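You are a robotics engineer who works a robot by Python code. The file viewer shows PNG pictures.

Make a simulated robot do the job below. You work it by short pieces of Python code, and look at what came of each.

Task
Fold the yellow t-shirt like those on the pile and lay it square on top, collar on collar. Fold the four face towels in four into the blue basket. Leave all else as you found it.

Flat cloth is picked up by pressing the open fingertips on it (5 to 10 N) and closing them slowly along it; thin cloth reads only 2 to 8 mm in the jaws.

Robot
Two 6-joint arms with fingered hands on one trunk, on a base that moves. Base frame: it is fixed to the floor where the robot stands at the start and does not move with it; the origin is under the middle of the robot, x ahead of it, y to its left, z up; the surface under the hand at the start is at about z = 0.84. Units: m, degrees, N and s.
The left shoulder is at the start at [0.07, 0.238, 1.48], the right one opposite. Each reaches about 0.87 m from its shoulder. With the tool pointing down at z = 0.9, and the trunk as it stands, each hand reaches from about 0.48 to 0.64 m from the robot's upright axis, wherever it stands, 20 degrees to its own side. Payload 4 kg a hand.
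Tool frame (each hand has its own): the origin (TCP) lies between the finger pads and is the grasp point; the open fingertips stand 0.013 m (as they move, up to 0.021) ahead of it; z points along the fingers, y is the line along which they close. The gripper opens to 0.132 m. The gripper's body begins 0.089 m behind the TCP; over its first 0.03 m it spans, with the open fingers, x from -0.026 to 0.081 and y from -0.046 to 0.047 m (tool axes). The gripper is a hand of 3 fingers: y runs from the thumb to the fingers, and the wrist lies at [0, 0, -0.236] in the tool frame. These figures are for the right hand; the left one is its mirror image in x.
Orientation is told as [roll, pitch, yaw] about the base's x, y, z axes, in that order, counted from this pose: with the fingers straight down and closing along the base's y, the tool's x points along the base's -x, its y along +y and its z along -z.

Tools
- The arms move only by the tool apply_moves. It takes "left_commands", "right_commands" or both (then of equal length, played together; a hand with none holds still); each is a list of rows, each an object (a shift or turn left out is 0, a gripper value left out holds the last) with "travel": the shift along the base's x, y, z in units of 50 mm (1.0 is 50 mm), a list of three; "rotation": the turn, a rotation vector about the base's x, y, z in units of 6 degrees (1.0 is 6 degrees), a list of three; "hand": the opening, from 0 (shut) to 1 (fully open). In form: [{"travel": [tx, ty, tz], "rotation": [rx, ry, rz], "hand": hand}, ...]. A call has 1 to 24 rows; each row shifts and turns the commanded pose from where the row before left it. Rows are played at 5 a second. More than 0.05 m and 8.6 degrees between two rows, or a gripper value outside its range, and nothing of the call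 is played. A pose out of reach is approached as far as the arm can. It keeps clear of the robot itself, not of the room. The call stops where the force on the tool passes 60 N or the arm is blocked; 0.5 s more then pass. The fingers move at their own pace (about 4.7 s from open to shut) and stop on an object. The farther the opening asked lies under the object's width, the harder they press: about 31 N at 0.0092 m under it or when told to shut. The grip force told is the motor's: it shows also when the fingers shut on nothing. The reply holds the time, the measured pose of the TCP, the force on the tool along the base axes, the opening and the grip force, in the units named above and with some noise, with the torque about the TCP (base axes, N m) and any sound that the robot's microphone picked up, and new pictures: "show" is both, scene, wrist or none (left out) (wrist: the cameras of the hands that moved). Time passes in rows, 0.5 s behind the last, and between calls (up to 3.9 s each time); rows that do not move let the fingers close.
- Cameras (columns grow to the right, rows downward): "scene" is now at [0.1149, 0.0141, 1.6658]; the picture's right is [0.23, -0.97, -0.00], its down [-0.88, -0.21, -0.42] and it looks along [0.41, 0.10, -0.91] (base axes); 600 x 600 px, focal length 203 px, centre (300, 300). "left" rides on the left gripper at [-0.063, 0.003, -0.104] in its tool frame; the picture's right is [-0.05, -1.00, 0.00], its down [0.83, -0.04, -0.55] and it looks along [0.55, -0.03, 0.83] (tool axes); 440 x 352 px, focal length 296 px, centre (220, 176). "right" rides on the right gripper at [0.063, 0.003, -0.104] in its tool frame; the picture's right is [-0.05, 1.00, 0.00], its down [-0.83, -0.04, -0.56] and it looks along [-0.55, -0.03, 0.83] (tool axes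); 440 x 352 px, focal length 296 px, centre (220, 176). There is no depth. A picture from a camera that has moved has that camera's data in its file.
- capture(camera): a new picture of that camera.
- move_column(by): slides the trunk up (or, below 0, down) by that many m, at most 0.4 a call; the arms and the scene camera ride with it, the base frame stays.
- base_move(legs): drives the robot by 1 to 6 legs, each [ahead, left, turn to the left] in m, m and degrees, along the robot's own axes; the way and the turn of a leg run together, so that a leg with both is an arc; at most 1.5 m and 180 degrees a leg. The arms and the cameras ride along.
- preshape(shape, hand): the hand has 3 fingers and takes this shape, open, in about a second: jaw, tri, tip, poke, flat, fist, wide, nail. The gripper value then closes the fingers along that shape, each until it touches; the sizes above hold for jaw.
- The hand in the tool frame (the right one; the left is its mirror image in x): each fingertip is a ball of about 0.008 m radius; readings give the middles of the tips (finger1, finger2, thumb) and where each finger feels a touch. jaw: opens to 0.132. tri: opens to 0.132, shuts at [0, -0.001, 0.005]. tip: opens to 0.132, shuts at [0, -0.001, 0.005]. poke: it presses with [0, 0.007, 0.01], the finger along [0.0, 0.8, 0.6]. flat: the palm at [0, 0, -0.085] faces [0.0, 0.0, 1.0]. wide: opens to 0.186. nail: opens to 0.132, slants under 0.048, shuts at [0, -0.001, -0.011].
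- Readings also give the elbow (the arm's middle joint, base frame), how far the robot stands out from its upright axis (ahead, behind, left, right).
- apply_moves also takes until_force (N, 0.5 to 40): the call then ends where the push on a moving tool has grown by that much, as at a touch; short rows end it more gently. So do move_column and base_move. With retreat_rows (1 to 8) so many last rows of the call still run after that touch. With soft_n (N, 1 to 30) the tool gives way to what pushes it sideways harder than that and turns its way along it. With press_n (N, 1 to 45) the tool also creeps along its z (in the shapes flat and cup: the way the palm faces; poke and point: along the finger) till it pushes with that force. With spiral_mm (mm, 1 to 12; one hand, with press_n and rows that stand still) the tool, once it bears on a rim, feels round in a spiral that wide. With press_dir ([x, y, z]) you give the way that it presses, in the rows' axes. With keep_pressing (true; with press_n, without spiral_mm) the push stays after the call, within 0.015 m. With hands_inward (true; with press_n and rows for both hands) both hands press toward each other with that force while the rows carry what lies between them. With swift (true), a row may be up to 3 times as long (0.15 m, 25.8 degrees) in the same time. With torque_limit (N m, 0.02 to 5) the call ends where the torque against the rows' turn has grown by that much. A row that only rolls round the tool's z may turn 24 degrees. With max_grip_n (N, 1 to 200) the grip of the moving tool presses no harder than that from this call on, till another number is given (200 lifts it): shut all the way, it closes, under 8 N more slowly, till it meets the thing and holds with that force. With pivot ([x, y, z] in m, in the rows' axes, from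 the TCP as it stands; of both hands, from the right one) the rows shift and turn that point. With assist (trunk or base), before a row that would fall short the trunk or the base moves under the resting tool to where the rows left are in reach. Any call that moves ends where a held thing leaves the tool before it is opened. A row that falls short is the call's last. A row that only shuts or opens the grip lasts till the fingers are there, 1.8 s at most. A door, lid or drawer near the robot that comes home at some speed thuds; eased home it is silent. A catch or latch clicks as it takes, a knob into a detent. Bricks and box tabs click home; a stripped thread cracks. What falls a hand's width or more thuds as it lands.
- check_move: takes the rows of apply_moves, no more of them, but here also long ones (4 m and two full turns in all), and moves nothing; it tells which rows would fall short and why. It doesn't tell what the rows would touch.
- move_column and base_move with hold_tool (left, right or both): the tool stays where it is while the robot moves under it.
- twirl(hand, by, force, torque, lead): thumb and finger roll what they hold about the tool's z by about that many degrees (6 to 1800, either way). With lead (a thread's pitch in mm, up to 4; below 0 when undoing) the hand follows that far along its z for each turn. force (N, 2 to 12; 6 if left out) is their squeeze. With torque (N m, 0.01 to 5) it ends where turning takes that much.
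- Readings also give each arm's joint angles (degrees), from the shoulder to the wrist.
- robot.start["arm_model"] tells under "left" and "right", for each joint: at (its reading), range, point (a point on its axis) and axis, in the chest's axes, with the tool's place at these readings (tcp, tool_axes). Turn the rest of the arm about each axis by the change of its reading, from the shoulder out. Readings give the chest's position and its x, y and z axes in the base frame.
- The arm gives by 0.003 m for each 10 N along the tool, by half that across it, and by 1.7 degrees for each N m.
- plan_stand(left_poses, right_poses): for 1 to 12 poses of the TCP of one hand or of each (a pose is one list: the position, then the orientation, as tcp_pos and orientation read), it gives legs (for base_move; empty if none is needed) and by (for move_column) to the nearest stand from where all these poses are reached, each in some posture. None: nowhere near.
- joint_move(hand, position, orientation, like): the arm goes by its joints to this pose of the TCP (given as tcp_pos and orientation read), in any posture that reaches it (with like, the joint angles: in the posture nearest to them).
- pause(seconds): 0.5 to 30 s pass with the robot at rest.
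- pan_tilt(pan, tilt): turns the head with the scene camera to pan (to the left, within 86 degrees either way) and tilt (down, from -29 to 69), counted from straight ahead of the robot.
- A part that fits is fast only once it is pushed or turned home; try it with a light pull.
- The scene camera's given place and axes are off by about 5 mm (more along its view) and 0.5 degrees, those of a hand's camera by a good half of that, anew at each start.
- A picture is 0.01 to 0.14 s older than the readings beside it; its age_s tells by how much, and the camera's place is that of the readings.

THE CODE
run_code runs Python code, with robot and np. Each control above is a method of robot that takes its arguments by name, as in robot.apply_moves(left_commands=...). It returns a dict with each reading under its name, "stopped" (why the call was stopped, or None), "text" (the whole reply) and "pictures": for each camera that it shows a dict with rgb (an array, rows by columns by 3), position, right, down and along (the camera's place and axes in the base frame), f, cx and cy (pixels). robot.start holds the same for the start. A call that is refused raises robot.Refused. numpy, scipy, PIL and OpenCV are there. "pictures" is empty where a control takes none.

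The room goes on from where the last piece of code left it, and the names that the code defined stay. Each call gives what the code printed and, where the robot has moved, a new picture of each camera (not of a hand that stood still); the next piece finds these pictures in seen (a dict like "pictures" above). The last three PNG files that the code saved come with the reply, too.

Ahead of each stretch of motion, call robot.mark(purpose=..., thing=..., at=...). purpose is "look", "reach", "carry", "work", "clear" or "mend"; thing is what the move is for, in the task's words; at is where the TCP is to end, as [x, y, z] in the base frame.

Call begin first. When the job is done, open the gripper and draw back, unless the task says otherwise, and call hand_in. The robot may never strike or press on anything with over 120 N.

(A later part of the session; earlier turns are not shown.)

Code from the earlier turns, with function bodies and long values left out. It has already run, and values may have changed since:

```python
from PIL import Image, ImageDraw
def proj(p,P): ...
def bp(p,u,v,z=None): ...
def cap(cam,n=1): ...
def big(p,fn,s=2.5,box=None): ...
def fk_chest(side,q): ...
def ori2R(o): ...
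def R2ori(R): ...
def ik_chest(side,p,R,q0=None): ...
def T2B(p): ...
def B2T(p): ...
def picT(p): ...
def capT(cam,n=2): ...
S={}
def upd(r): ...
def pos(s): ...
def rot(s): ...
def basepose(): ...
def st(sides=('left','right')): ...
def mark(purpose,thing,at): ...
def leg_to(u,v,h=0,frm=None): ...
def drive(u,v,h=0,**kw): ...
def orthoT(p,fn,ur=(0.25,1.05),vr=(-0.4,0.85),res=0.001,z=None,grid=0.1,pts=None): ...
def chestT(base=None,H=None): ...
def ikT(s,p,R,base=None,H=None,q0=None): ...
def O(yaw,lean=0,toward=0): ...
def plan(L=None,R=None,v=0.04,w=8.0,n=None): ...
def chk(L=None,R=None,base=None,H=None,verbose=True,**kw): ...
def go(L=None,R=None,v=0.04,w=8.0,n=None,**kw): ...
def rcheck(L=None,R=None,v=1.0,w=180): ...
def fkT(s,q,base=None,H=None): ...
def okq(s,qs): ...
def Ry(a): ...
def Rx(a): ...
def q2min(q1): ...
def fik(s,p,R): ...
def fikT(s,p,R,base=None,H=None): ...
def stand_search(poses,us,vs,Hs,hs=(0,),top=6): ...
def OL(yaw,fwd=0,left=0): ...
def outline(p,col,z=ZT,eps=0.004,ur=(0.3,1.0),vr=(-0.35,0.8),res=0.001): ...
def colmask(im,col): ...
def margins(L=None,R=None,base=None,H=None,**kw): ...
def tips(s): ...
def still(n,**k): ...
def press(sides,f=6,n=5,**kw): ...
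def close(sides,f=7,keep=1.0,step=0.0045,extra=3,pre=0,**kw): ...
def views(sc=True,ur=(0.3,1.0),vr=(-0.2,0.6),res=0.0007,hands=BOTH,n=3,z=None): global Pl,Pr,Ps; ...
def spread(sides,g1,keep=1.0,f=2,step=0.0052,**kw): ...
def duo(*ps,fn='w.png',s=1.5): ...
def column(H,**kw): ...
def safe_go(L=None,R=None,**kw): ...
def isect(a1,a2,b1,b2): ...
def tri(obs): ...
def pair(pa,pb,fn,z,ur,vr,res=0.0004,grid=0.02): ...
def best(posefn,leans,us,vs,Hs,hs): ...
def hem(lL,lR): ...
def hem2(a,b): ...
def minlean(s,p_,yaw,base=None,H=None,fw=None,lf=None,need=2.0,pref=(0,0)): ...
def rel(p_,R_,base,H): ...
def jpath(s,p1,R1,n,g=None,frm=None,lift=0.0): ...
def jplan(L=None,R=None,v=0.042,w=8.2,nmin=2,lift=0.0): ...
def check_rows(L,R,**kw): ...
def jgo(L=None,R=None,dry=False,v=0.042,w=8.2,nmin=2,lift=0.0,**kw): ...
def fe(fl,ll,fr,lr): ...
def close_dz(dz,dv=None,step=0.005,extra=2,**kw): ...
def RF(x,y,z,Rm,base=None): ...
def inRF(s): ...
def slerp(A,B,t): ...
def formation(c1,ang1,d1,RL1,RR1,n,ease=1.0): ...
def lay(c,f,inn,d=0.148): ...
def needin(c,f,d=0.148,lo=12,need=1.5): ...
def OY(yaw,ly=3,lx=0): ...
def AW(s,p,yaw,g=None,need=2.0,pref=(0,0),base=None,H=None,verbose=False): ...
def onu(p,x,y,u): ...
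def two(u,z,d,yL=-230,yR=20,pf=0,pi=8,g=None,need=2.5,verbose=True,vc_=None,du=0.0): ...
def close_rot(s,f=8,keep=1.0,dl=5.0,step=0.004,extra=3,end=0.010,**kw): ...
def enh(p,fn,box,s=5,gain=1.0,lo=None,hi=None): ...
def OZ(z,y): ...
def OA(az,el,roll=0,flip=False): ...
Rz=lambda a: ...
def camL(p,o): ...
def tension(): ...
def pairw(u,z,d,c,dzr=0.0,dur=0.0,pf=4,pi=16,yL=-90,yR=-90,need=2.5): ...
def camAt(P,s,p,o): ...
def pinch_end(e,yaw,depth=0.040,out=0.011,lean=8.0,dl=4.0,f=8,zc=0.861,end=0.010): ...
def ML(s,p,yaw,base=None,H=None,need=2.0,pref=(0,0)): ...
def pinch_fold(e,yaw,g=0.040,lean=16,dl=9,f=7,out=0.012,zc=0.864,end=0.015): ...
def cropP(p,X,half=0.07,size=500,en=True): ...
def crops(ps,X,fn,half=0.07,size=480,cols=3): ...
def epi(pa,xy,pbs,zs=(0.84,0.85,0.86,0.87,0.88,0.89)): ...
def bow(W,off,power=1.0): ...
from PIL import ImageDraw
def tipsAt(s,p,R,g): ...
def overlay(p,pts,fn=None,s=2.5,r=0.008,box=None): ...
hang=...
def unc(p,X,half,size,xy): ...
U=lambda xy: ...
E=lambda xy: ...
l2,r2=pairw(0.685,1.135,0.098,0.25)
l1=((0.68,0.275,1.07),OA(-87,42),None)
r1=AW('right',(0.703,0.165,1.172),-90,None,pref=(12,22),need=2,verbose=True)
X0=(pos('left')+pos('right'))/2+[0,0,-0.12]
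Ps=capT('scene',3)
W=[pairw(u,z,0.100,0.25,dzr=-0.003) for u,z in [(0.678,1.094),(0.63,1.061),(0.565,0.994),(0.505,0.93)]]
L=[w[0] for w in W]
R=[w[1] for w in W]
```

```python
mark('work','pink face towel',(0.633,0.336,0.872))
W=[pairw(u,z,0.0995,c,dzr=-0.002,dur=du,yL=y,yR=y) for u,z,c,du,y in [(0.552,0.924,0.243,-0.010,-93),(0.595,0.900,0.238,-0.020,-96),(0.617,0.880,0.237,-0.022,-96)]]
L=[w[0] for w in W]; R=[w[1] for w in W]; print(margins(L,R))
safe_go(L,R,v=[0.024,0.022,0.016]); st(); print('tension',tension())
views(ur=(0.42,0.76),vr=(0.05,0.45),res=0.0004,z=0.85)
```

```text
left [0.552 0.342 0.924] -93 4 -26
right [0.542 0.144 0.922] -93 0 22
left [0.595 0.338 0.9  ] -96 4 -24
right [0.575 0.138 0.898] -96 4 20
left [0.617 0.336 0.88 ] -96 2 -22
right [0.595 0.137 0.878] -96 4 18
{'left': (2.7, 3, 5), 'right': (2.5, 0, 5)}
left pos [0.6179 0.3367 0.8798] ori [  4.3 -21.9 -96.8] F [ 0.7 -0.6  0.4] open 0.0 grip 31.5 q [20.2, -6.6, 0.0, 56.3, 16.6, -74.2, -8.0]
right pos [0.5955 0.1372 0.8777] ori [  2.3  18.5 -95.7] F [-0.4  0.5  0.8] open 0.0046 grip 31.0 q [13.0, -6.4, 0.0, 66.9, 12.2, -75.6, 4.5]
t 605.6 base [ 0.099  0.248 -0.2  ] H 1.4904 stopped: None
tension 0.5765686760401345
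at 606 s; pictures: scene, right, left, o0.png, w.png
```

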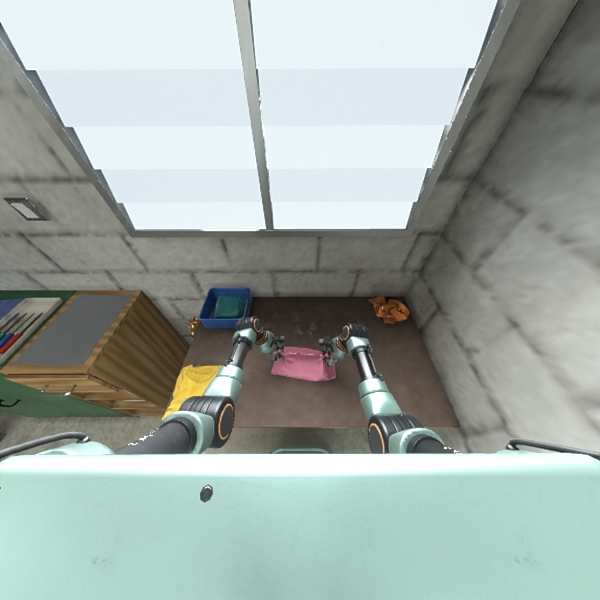

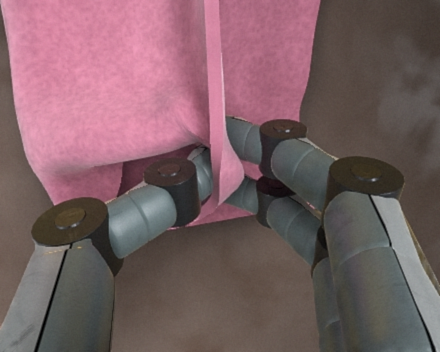

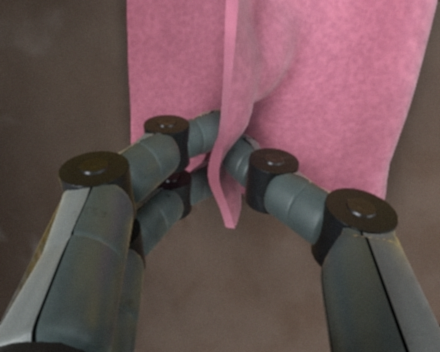

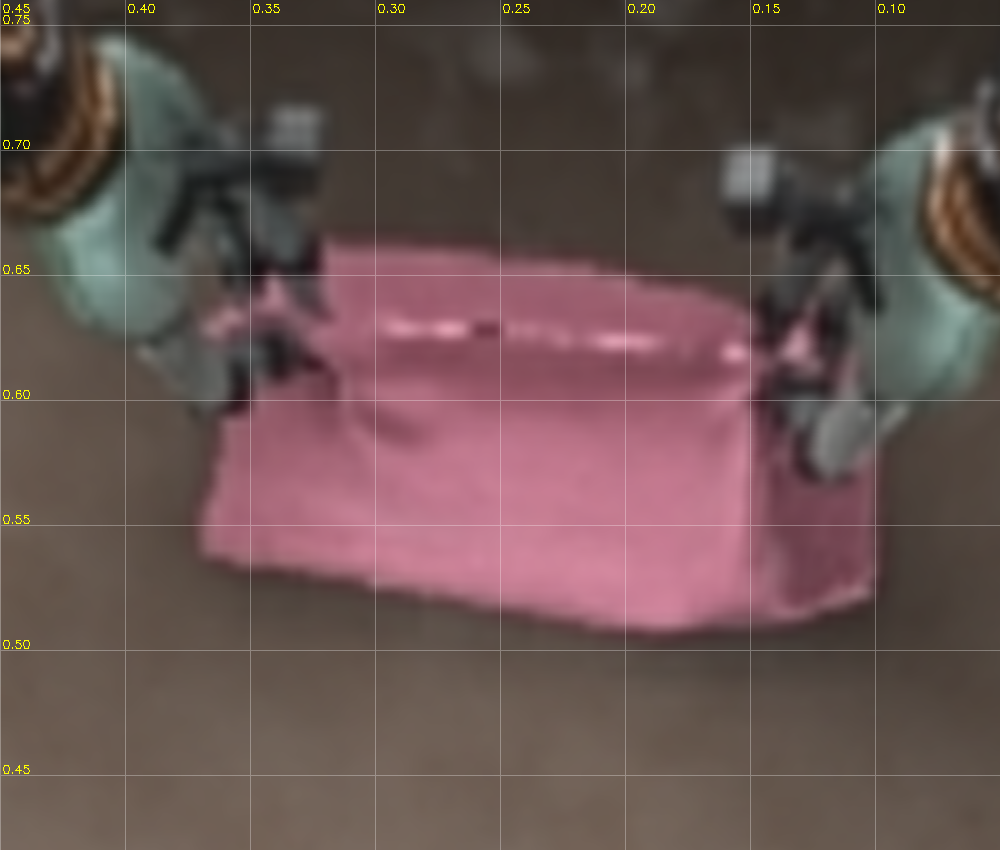

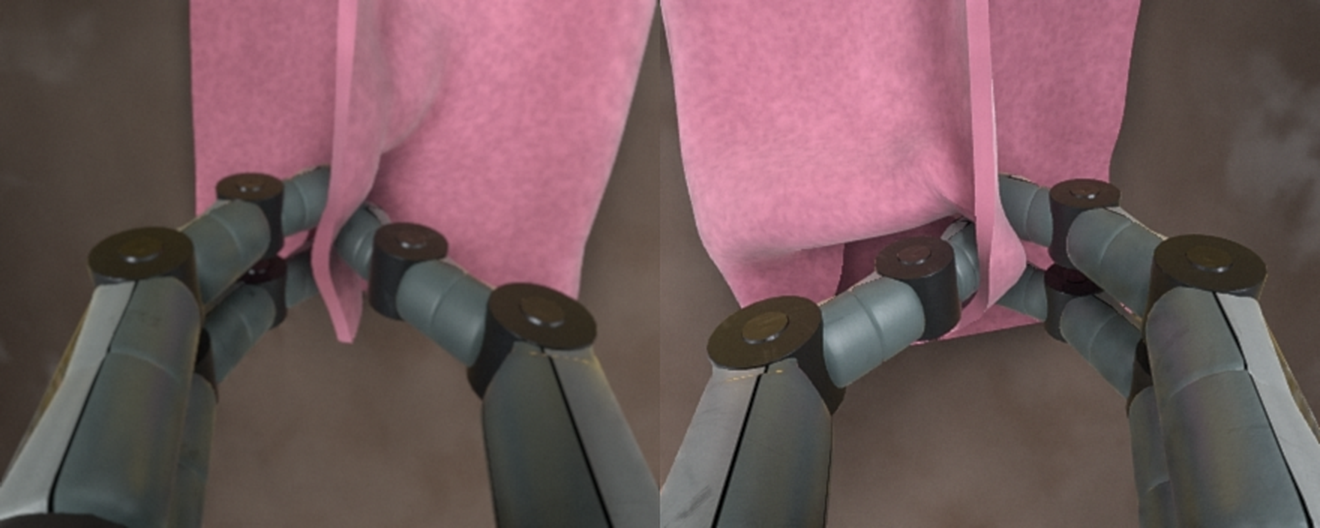

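```python
Pr=capT('right',4); enh(Pr,'o1.png',(0,60,330,280),s=3.6)
Ps=capT('scene',8); Image.fromarray(cropP(Ps,(0.57,0.14,0.86),0.09,900)).save('o0.png')
print(tips('right').round(4), S.get('right_finger_touch'), [k for k in S if k.startswith('right')])
for yaw in (-96,-70,-45,-20):
    print(yaw,[(f,ML('right',(0.597,0.135,0.89),yaw,pref=(f,10))) for f in (0,-15,-30,-45)])
```

```text
[[0.6036 0.1494 0.8786]
 [0.5985 0.1256 0.8727]
 [0.5923 0.1369 0.8778]] None ['right_tcp_pos', 'right_orientation', 'right_ft_force', 'right_moment', 'right_opening', 'right_gripper_force', 'right_shape', 'right_fingertips', 'right_joint angles', 'right_elbow', 'right hand out of reach, approached as far as the arm can', "right joints allow a turn about the tool's z of", 'right_mean force', 'right_touch']
-96 [(0, (0, 16)), (-15, (-16, 8)), (-30, (-16, 8)), (-45, (-16, 8))]
-70 [(0, (0, 16)), (-15, (-16, 8)), (-30, (-16, 8)), (-45, (-16, 8))]
-45 [(0, (0, 16)), (-15, (-16, 8)), (-30, (-16, 8)), (-45, (-16, 8))]
-20 [(0, (0, 16)), (-15, (-16, 8)), (-30, (-16, 8)), (-45, (-16, 8))]
at 606 s; pictures: o1.png, o0.png
```

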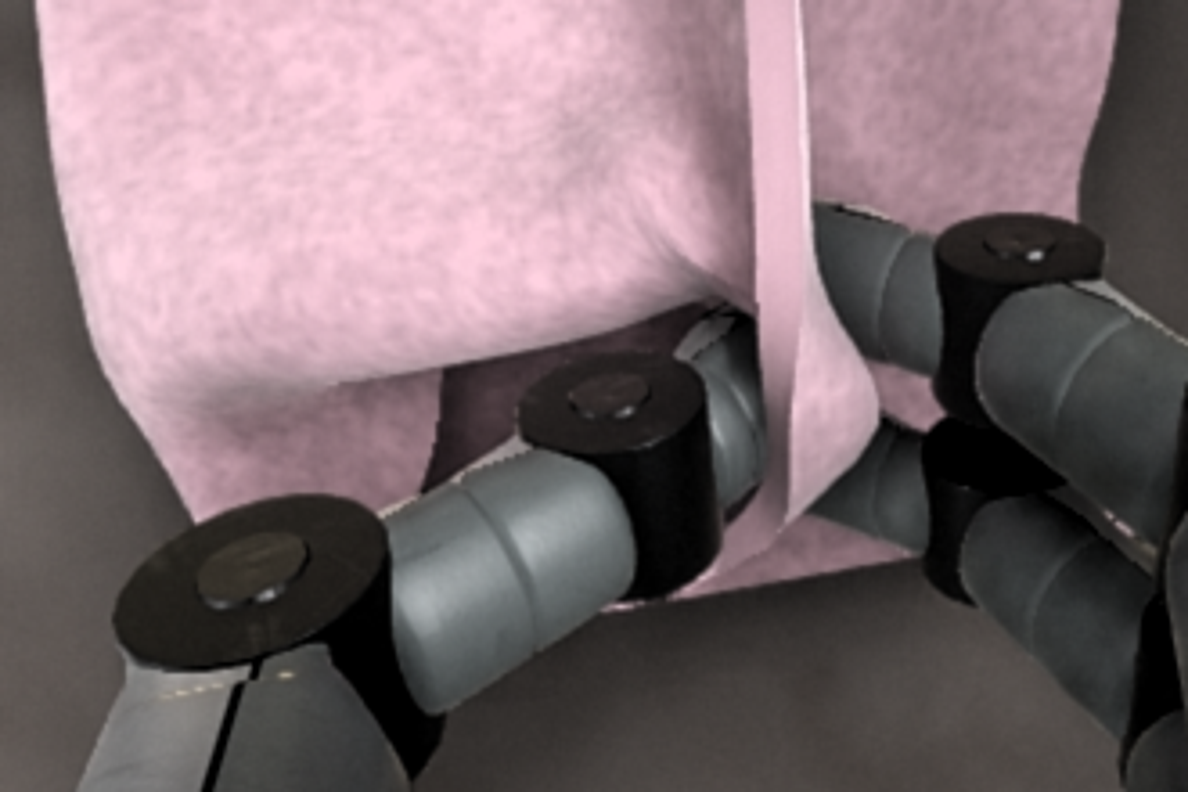

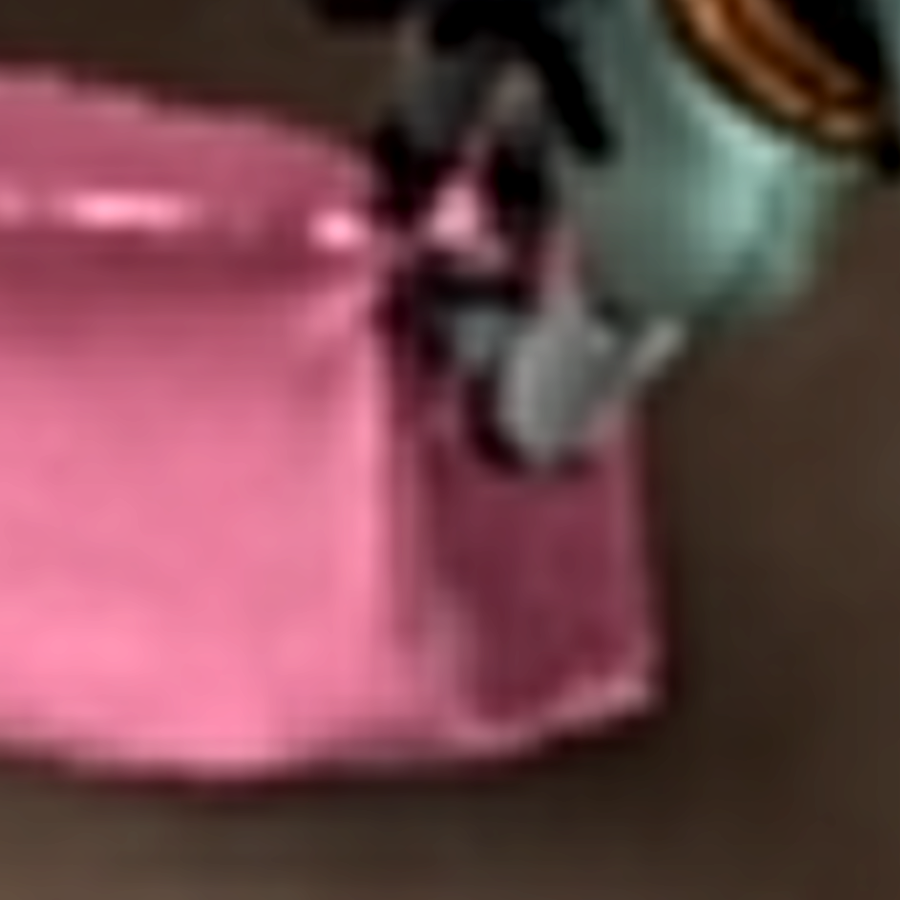

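```python
l=AW('left',(0.622,0.336,0.873),-96,None,pref=(0,-20),need=2,verbose=True); r=AW('right',(0.603,0.137,0.882),-56,None,pref=(-14,10),need=2,verbose=True)
print(margins([l],[r]))
safe_go([l],[r],w=8); st(); print('tension',tension())
views(ur=(0.42,0.76),vr=(0.05,0.45),res=0.0004,z=0.85)
Ps=capT('scene',6); Image.fromarray(cropP(Ps,(0.57,0.14,0.86),0.09,700)).save('o1.png')
```

```text
left [0.622 0.336 0.873] -96 0 -20
right [0.603 0.137 0.882] -56 -14 10
{'left': (3.1, 0, 6), 'right': (2.9, 1, 6)}
left pos [0.6213 0.3364 0.8732] ori [  2.2 -19.8 -96.4] F [ 0.5 -0.2  0.4] open 0.0 grip 30.8 q [23.3, -7.3, 0.0, 50.8, 13.8, -73.5, -6.9]
right pos [0.6026 0.1371 0.8826] ori [ -6.  16. -57.] F [0.8 0.  0.3] open 0.0044 grip 30.3 q [33.7, -8.3, 0.0, 36.4, 4.3, -83.2, -29.6]
t 608.2 base [ 0.099  0.248 -0.2  ] H 1.4904 stopped: None
tension 0.0987993301727213
at 608 s; pictures: scene, right, left, o0.png, w.png, o1.png
```

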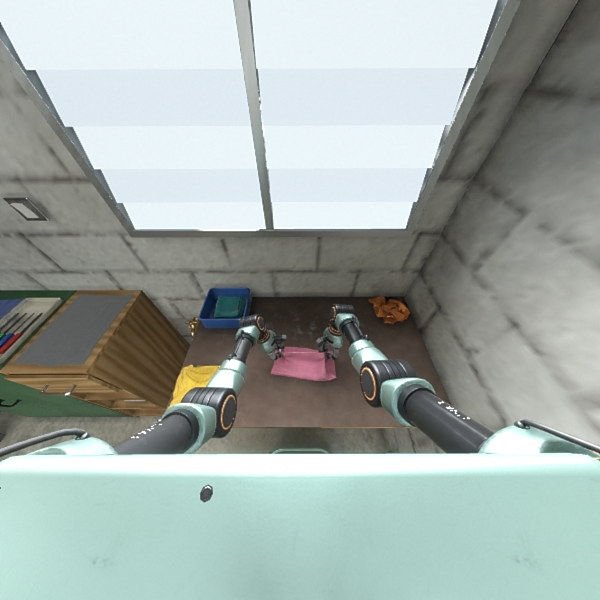

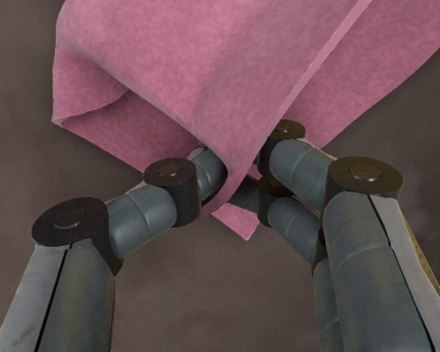

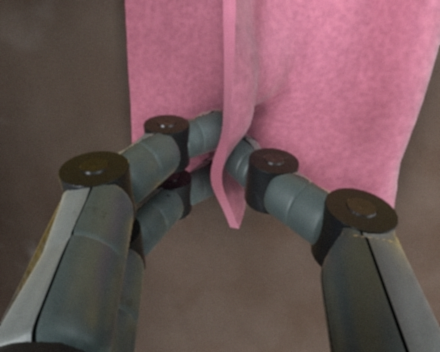

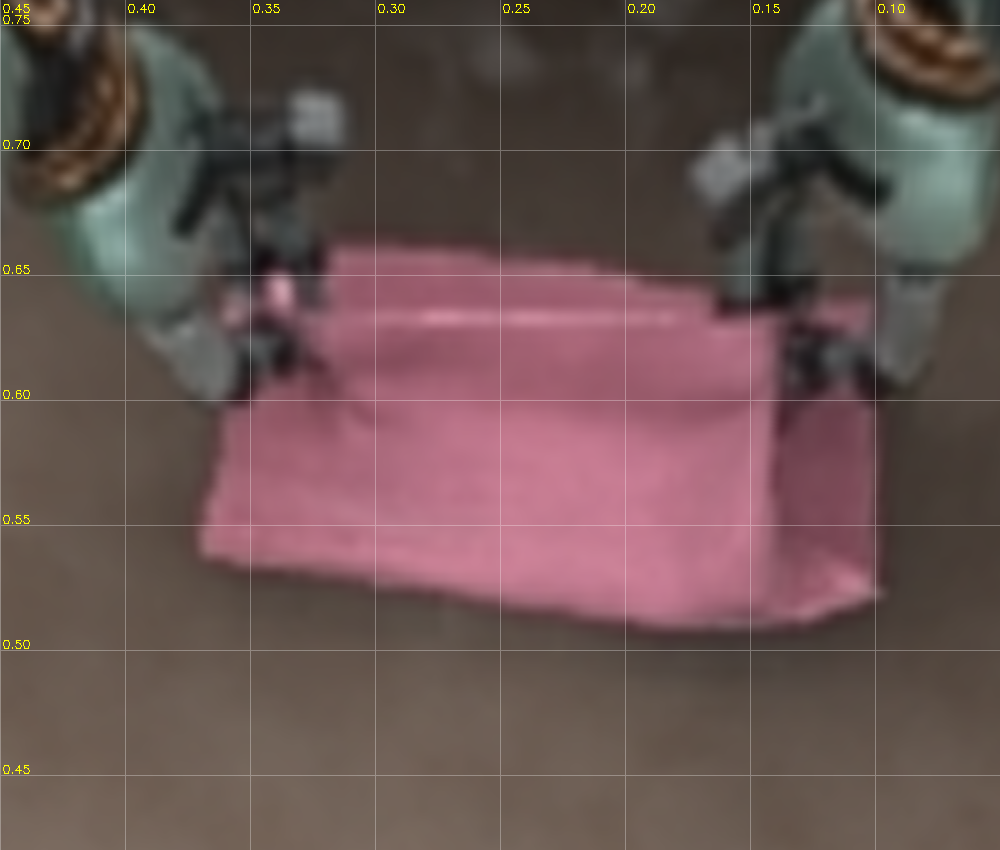

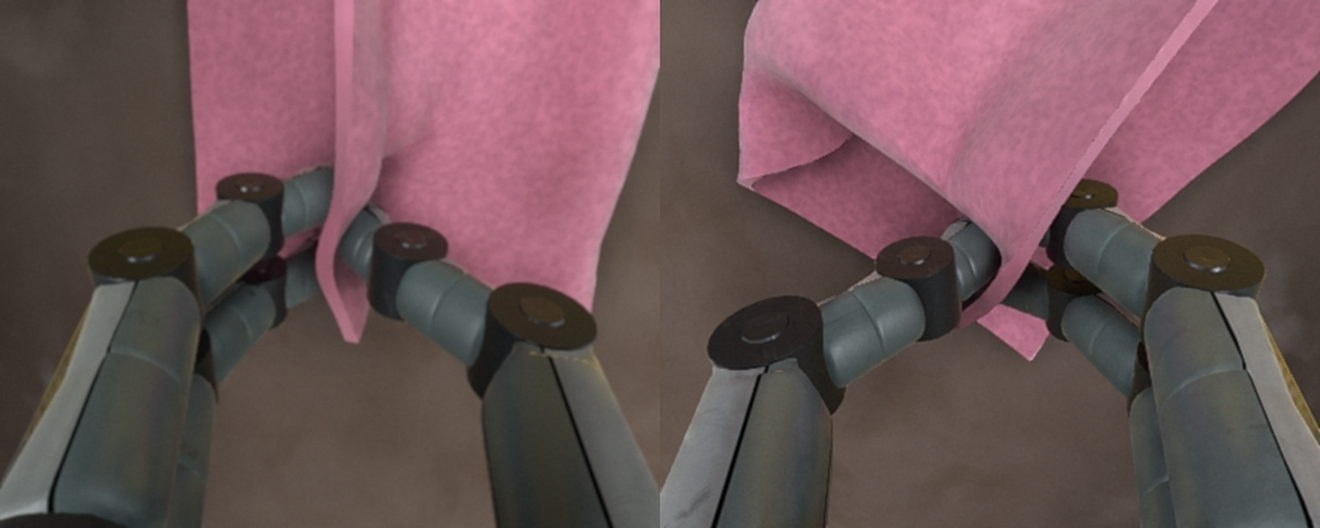

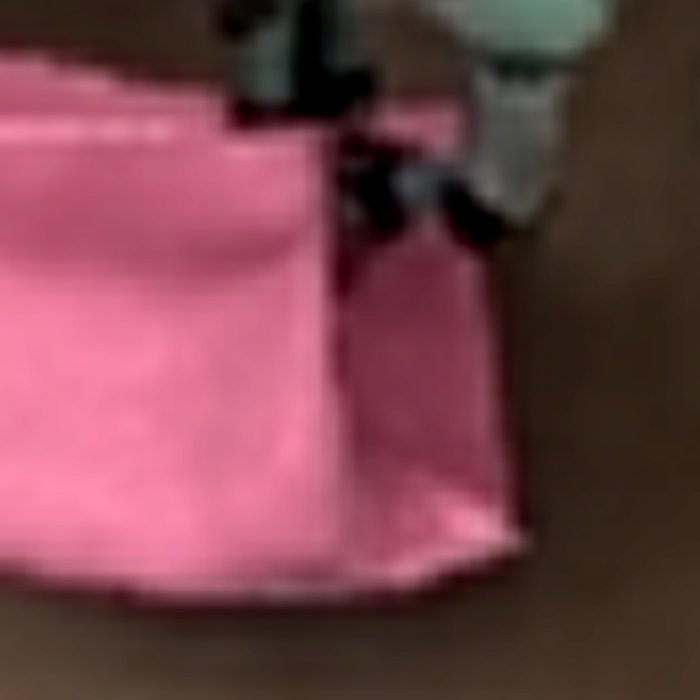

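```python
mark('mend','pink face towel',(0.59,0.13,0.897))
r=AW('right',(0.596,0.139,0.898),-56,None,pref=(-20,10),need=1.5,verbose=True)
safe_go(None,[r],v=0.009); P1=capT('right',1)
yv=rot('right')[:,1]; g1=0.020
safe_go(None,[(pos('right')-yv*(g1-0.0044)/2,None,g1)],n=3); st(['right'])
Pr=capT('right',2); duo(P1,Pr)
Ps=capT('scene',4); orthoT(Ps,'o0.png',ur=(0.42,0.76),vr=(0.05,0.45),res=0.0004,z=0.85,grid=0.05)
```

```text
right [0.596 0.139 0.898] -56 -20 10
right pos [0.5902 0.1348 0.8996] ori [-11.5  19.3 -57.8] F [ 1.3 -0.3  0.2] open 0.0202 grip 0.0 q [36.6, -8.1, 0.0, 33.5, 5.1, -89.3, -29.2]
t 610.2 base [ 0.099  0.248 -0.2  ] H 1.4904 stopped: None
at 610 s; pictures: scene, right, w.png, o0.png
```

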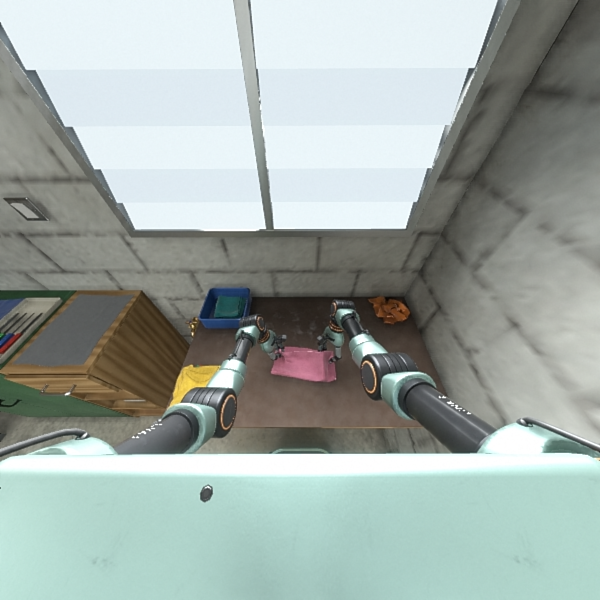

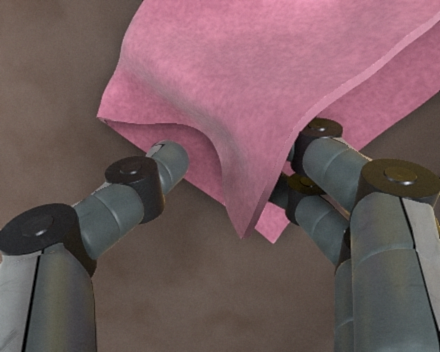

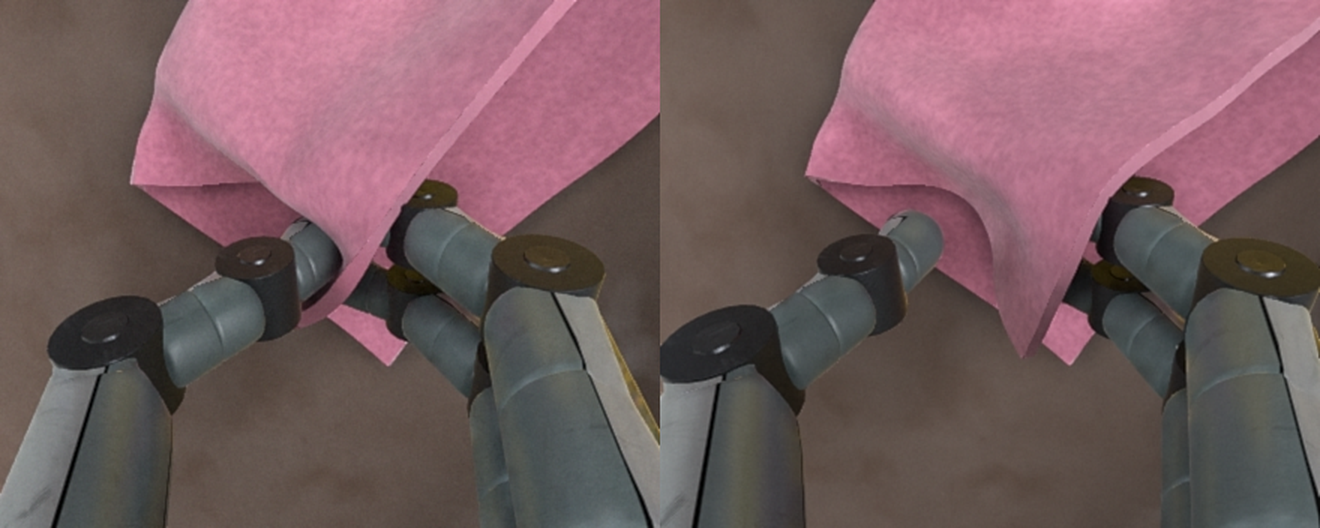

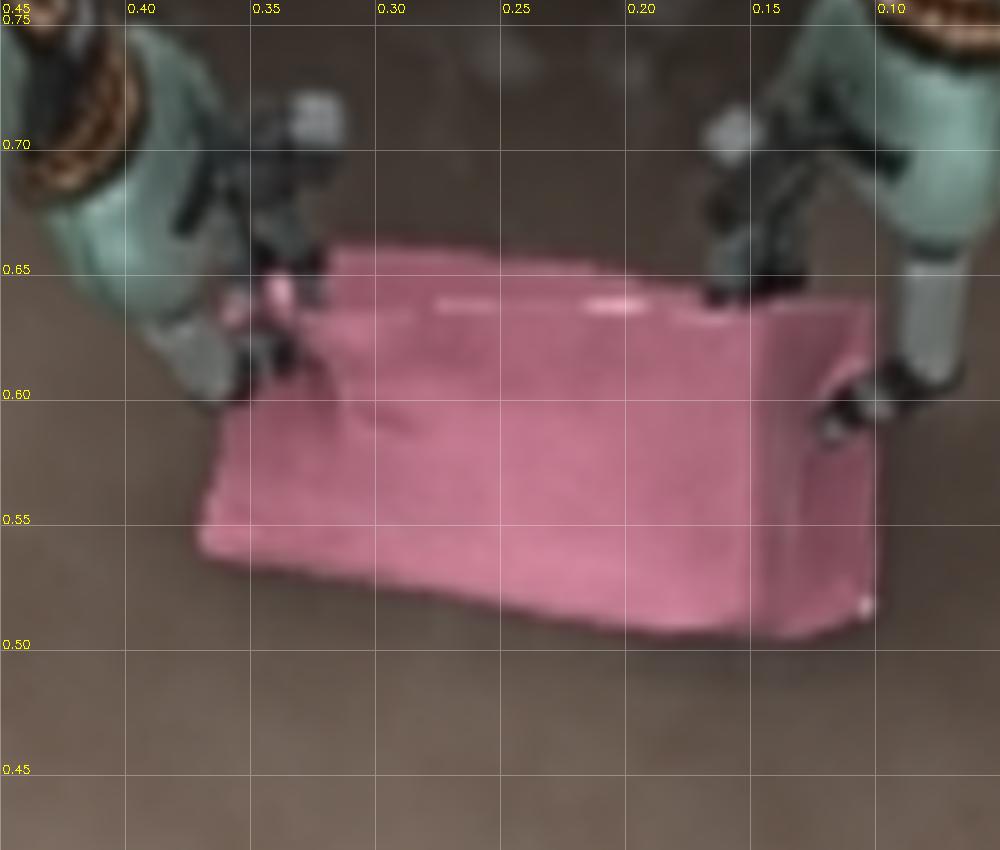

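```python
Ps=capT('scene',8); Pr=capT('right',3); Xc=(0.59,0.13,0.88)
I=Image.fromarray(cropP(Ps,Xc,0.08,900)); D=ImageDraw.Draw(I)
c0,d0=proj(Ps,np.array(Xc)); h0=0.08*Ps['f']/d0
for nm,xy in [('c',(243,238)),('b1',(221,165)),('b2',(200,130)),('b3',(150,122))]:
    for z in (0.855,0.865,0.875,0.885,0.895,0.905):
        X=bp(Pr,*xy,z); q=(proj(Ps,X)[0]-c0+h0)/(2*h0)*900; D.ellipse([q[0]-3,q[1]-3,q[0]+3,q[1]+3],fill=(255,255,0) if z!=0.875 else (0,255,0))
        if nm=='c': print(z,X.round(4),(rot('right').T@(X-pos('right'))).round(4))
I.save('o0.png'); enh(Pr,'o1.png',(70,70,370,270),s=4); print(tips('right').round(4))
```

```text
0.855 [0.624  0.0904 0.855 ] [-0.0672  0.0096  0.0223]
0.865 [0.6223 0.0953 0.865 ] [-0.0592  0.0092  0.0144]
0.875 [0.6206 0.1002 0.875 ] [-0.0511  0.0088  0.0065]
0.885 [0.6189 0.105  0.885 ] [-0.0431  0.0084 -0.0013]
0.895 [0.6172 0.1099 0.895 ] [-0.035   0.0079 -0.0092]
0.905 [0.6155 0.1147 0.905 ] [-0.027   0.0075 -0.017 ]
[[0.5982 0.1573 0.894 ]
 [0.6086 0.1377 0.8864]
 [0.5725 0.1237 0.8986]]
at 610 s; pictures: o0.png, o1.png
```

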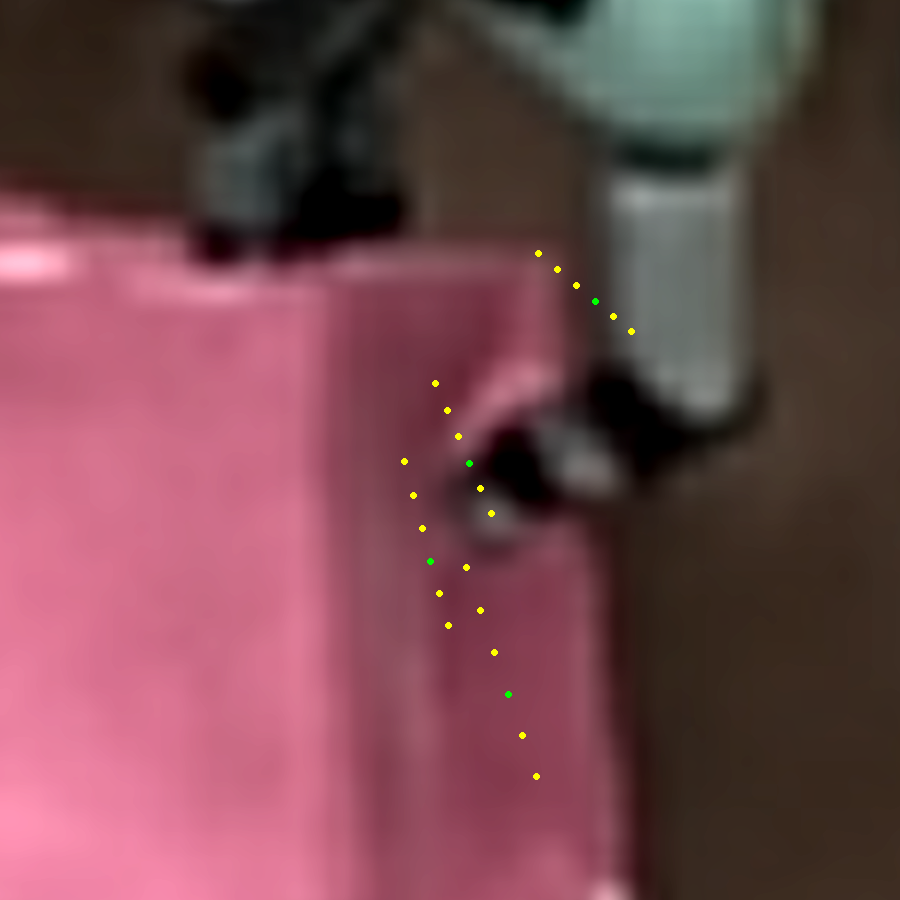

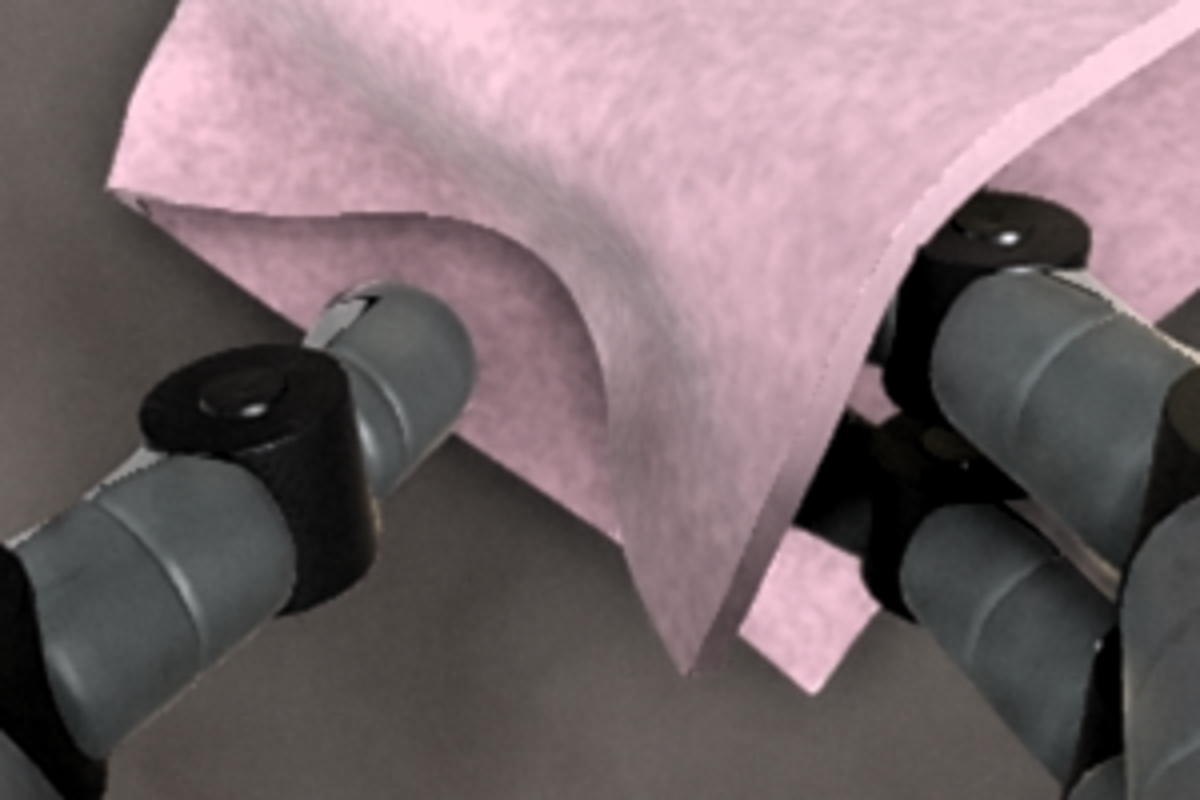

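```python
Rr=rot('right'); g=S['right_opening']
safe_go(None,[(pos('right')+Rr[:,1]*(g-0.004)/2-Rr[:,0]*0.004,None,0.0)],n=5)
upd(robot.apply_moves(right_commands=still(1,hand=0.0))); st(['right']); P1=capT('right',1); duo(P1,s=2)
```

```text
right pos [0.598  0.1365 0.8966] ori [-11.5  19.3 -57.8] F [ 1.3 -0.1  0.1] open 0.0 grip 30.6 q [41.5, -8.0, 0.0, 24.1, 5.8, -84.8, -29.5]
t 612.8 base [ 0.099  0.248 -0.2  ] H 1.4904 stopped: None
at 613 s; pictures: scene, right, w.png
```

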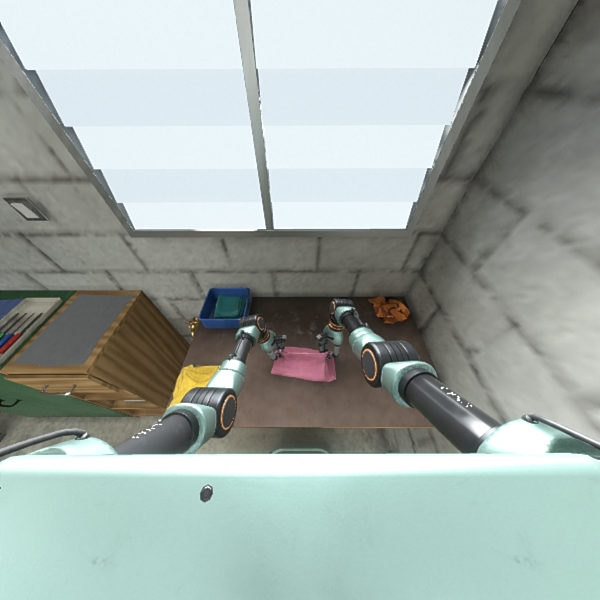

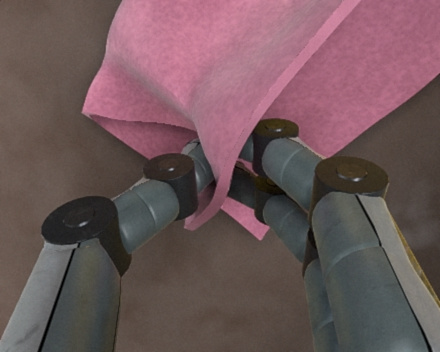

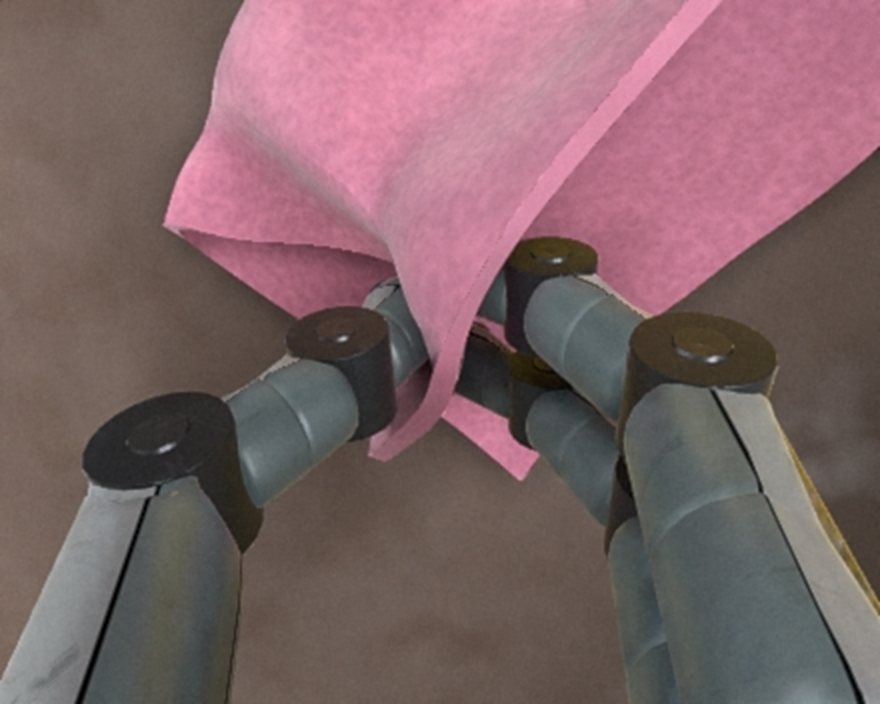

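```python
mark('work','pink face towel',(0.610,0.126,0.875))
R=[AW('right',(0.604,0.129,0.889),-56,None,pref=(-16,8),need=1.5,verbose=True),AW('right',(0.610,0.126,0.875),-58,None,pref=(-12,8),need=1.5,verbose=True)]
safe_go(None,R,v=0.009); st(['right']); print(tension())
Pr=capT('right',2); duo(Pr,s=2)
Ps=capT('scene',4); orthoT(Ps,'o0.png',ur=(0.42,0.76),vr=(0.05,0.45),res=0.0004,z=0.85,grid=0.05)
```

```text
right [0.604 0.129 0.889] -56 -16 8
right [0.61  0.126 0.875] -58 -12 8
right pos [0.6091 0.1259 0.8753] ori [ -5.8  13.3 -58.5] F [0.9 1.7 0.4] open 0.0 grip 30.8 q [33.9, -7.9, 0.0, 35.4, 2.6, -80.5, -27.9]
t 614.0 base [ 0.099  0.248 -0.2  ] H 1.4903 stopped: None
1.9183250576377278
at 614 s; pictures: scene, right, w.png, o0.png
```

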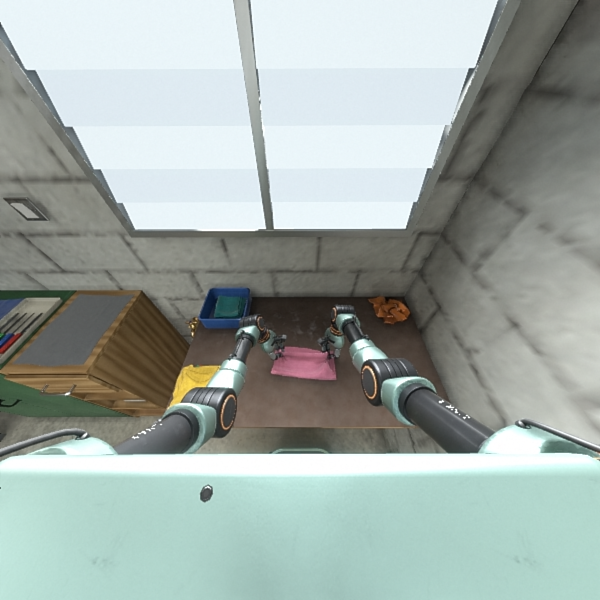

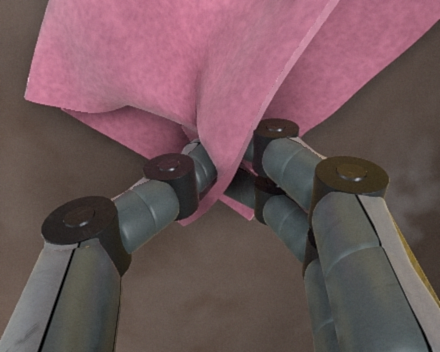

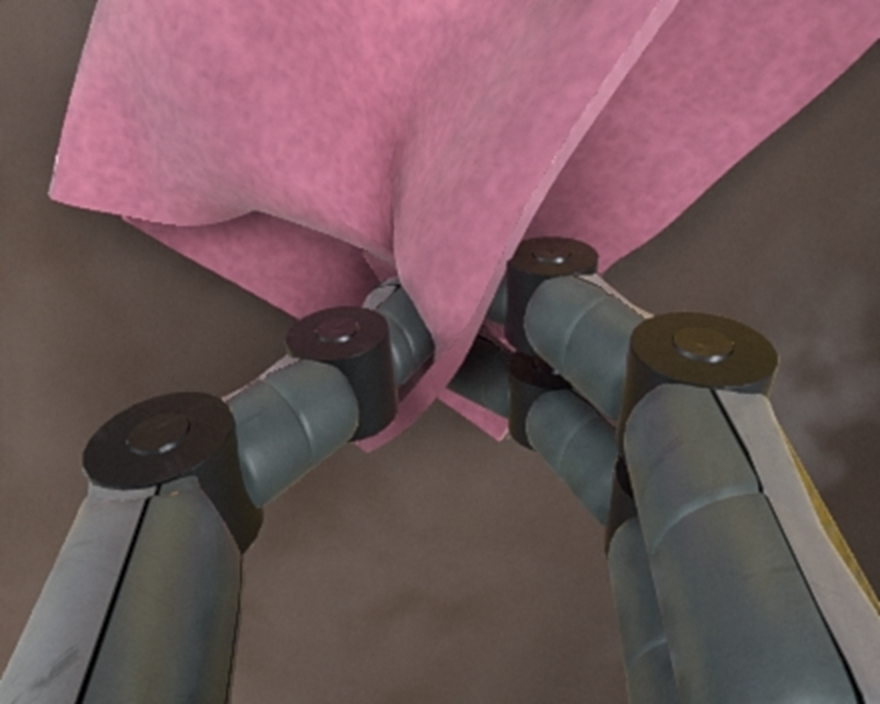

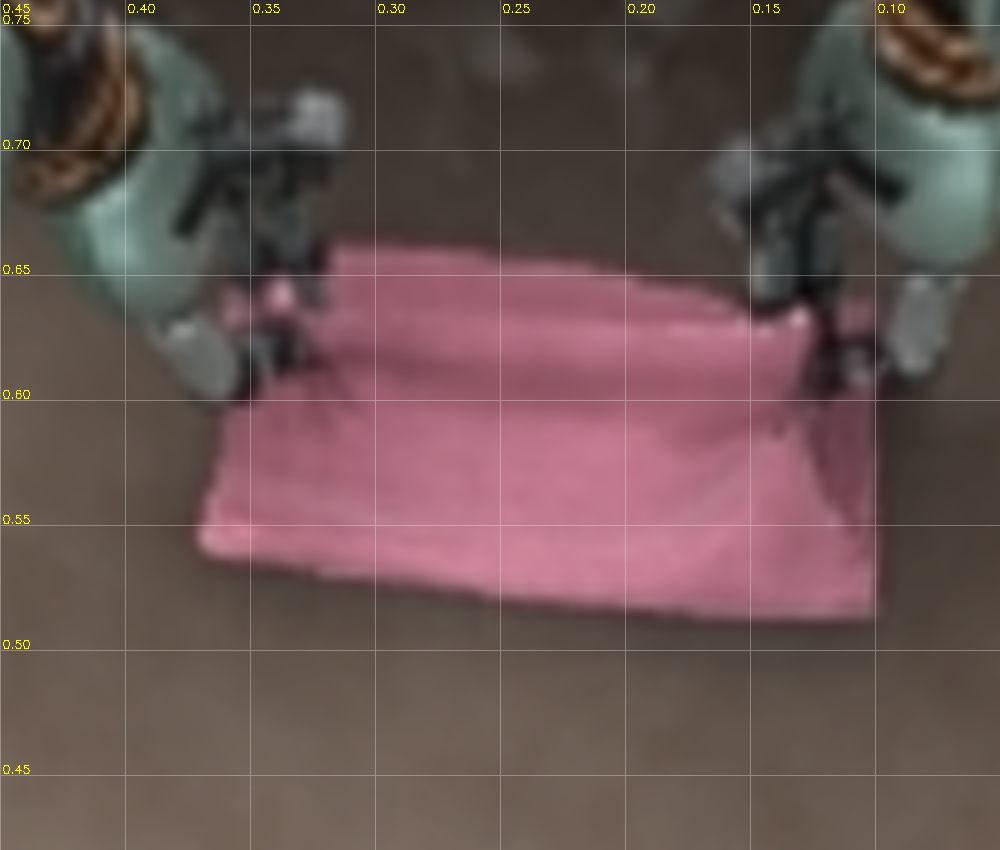

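```python
mark('clear','pink face towel',(0.65,0.34,0.90))
g1=0.018
Lw=[(pos('left')-rot('left')[:,1]*g1/2*0.6,None,g1)]; Rw=[(pos('right')-rot('right')[:,1]*g1/2,None,g1)]
safe_go(Lw,Rw,n=3); P1=capT('right',1); P2=capT('left',1); duo(P2,P1)
Ps=capT('scene',3); orthoT(Ps,'o0.png',ur=(0.42,0.76),vr=(0.05,0.45),res=0.0004,z=0.85,grid=0.05)
```

```text
at 616 s; pictures: scene, right, left, w.png, o0.png
```

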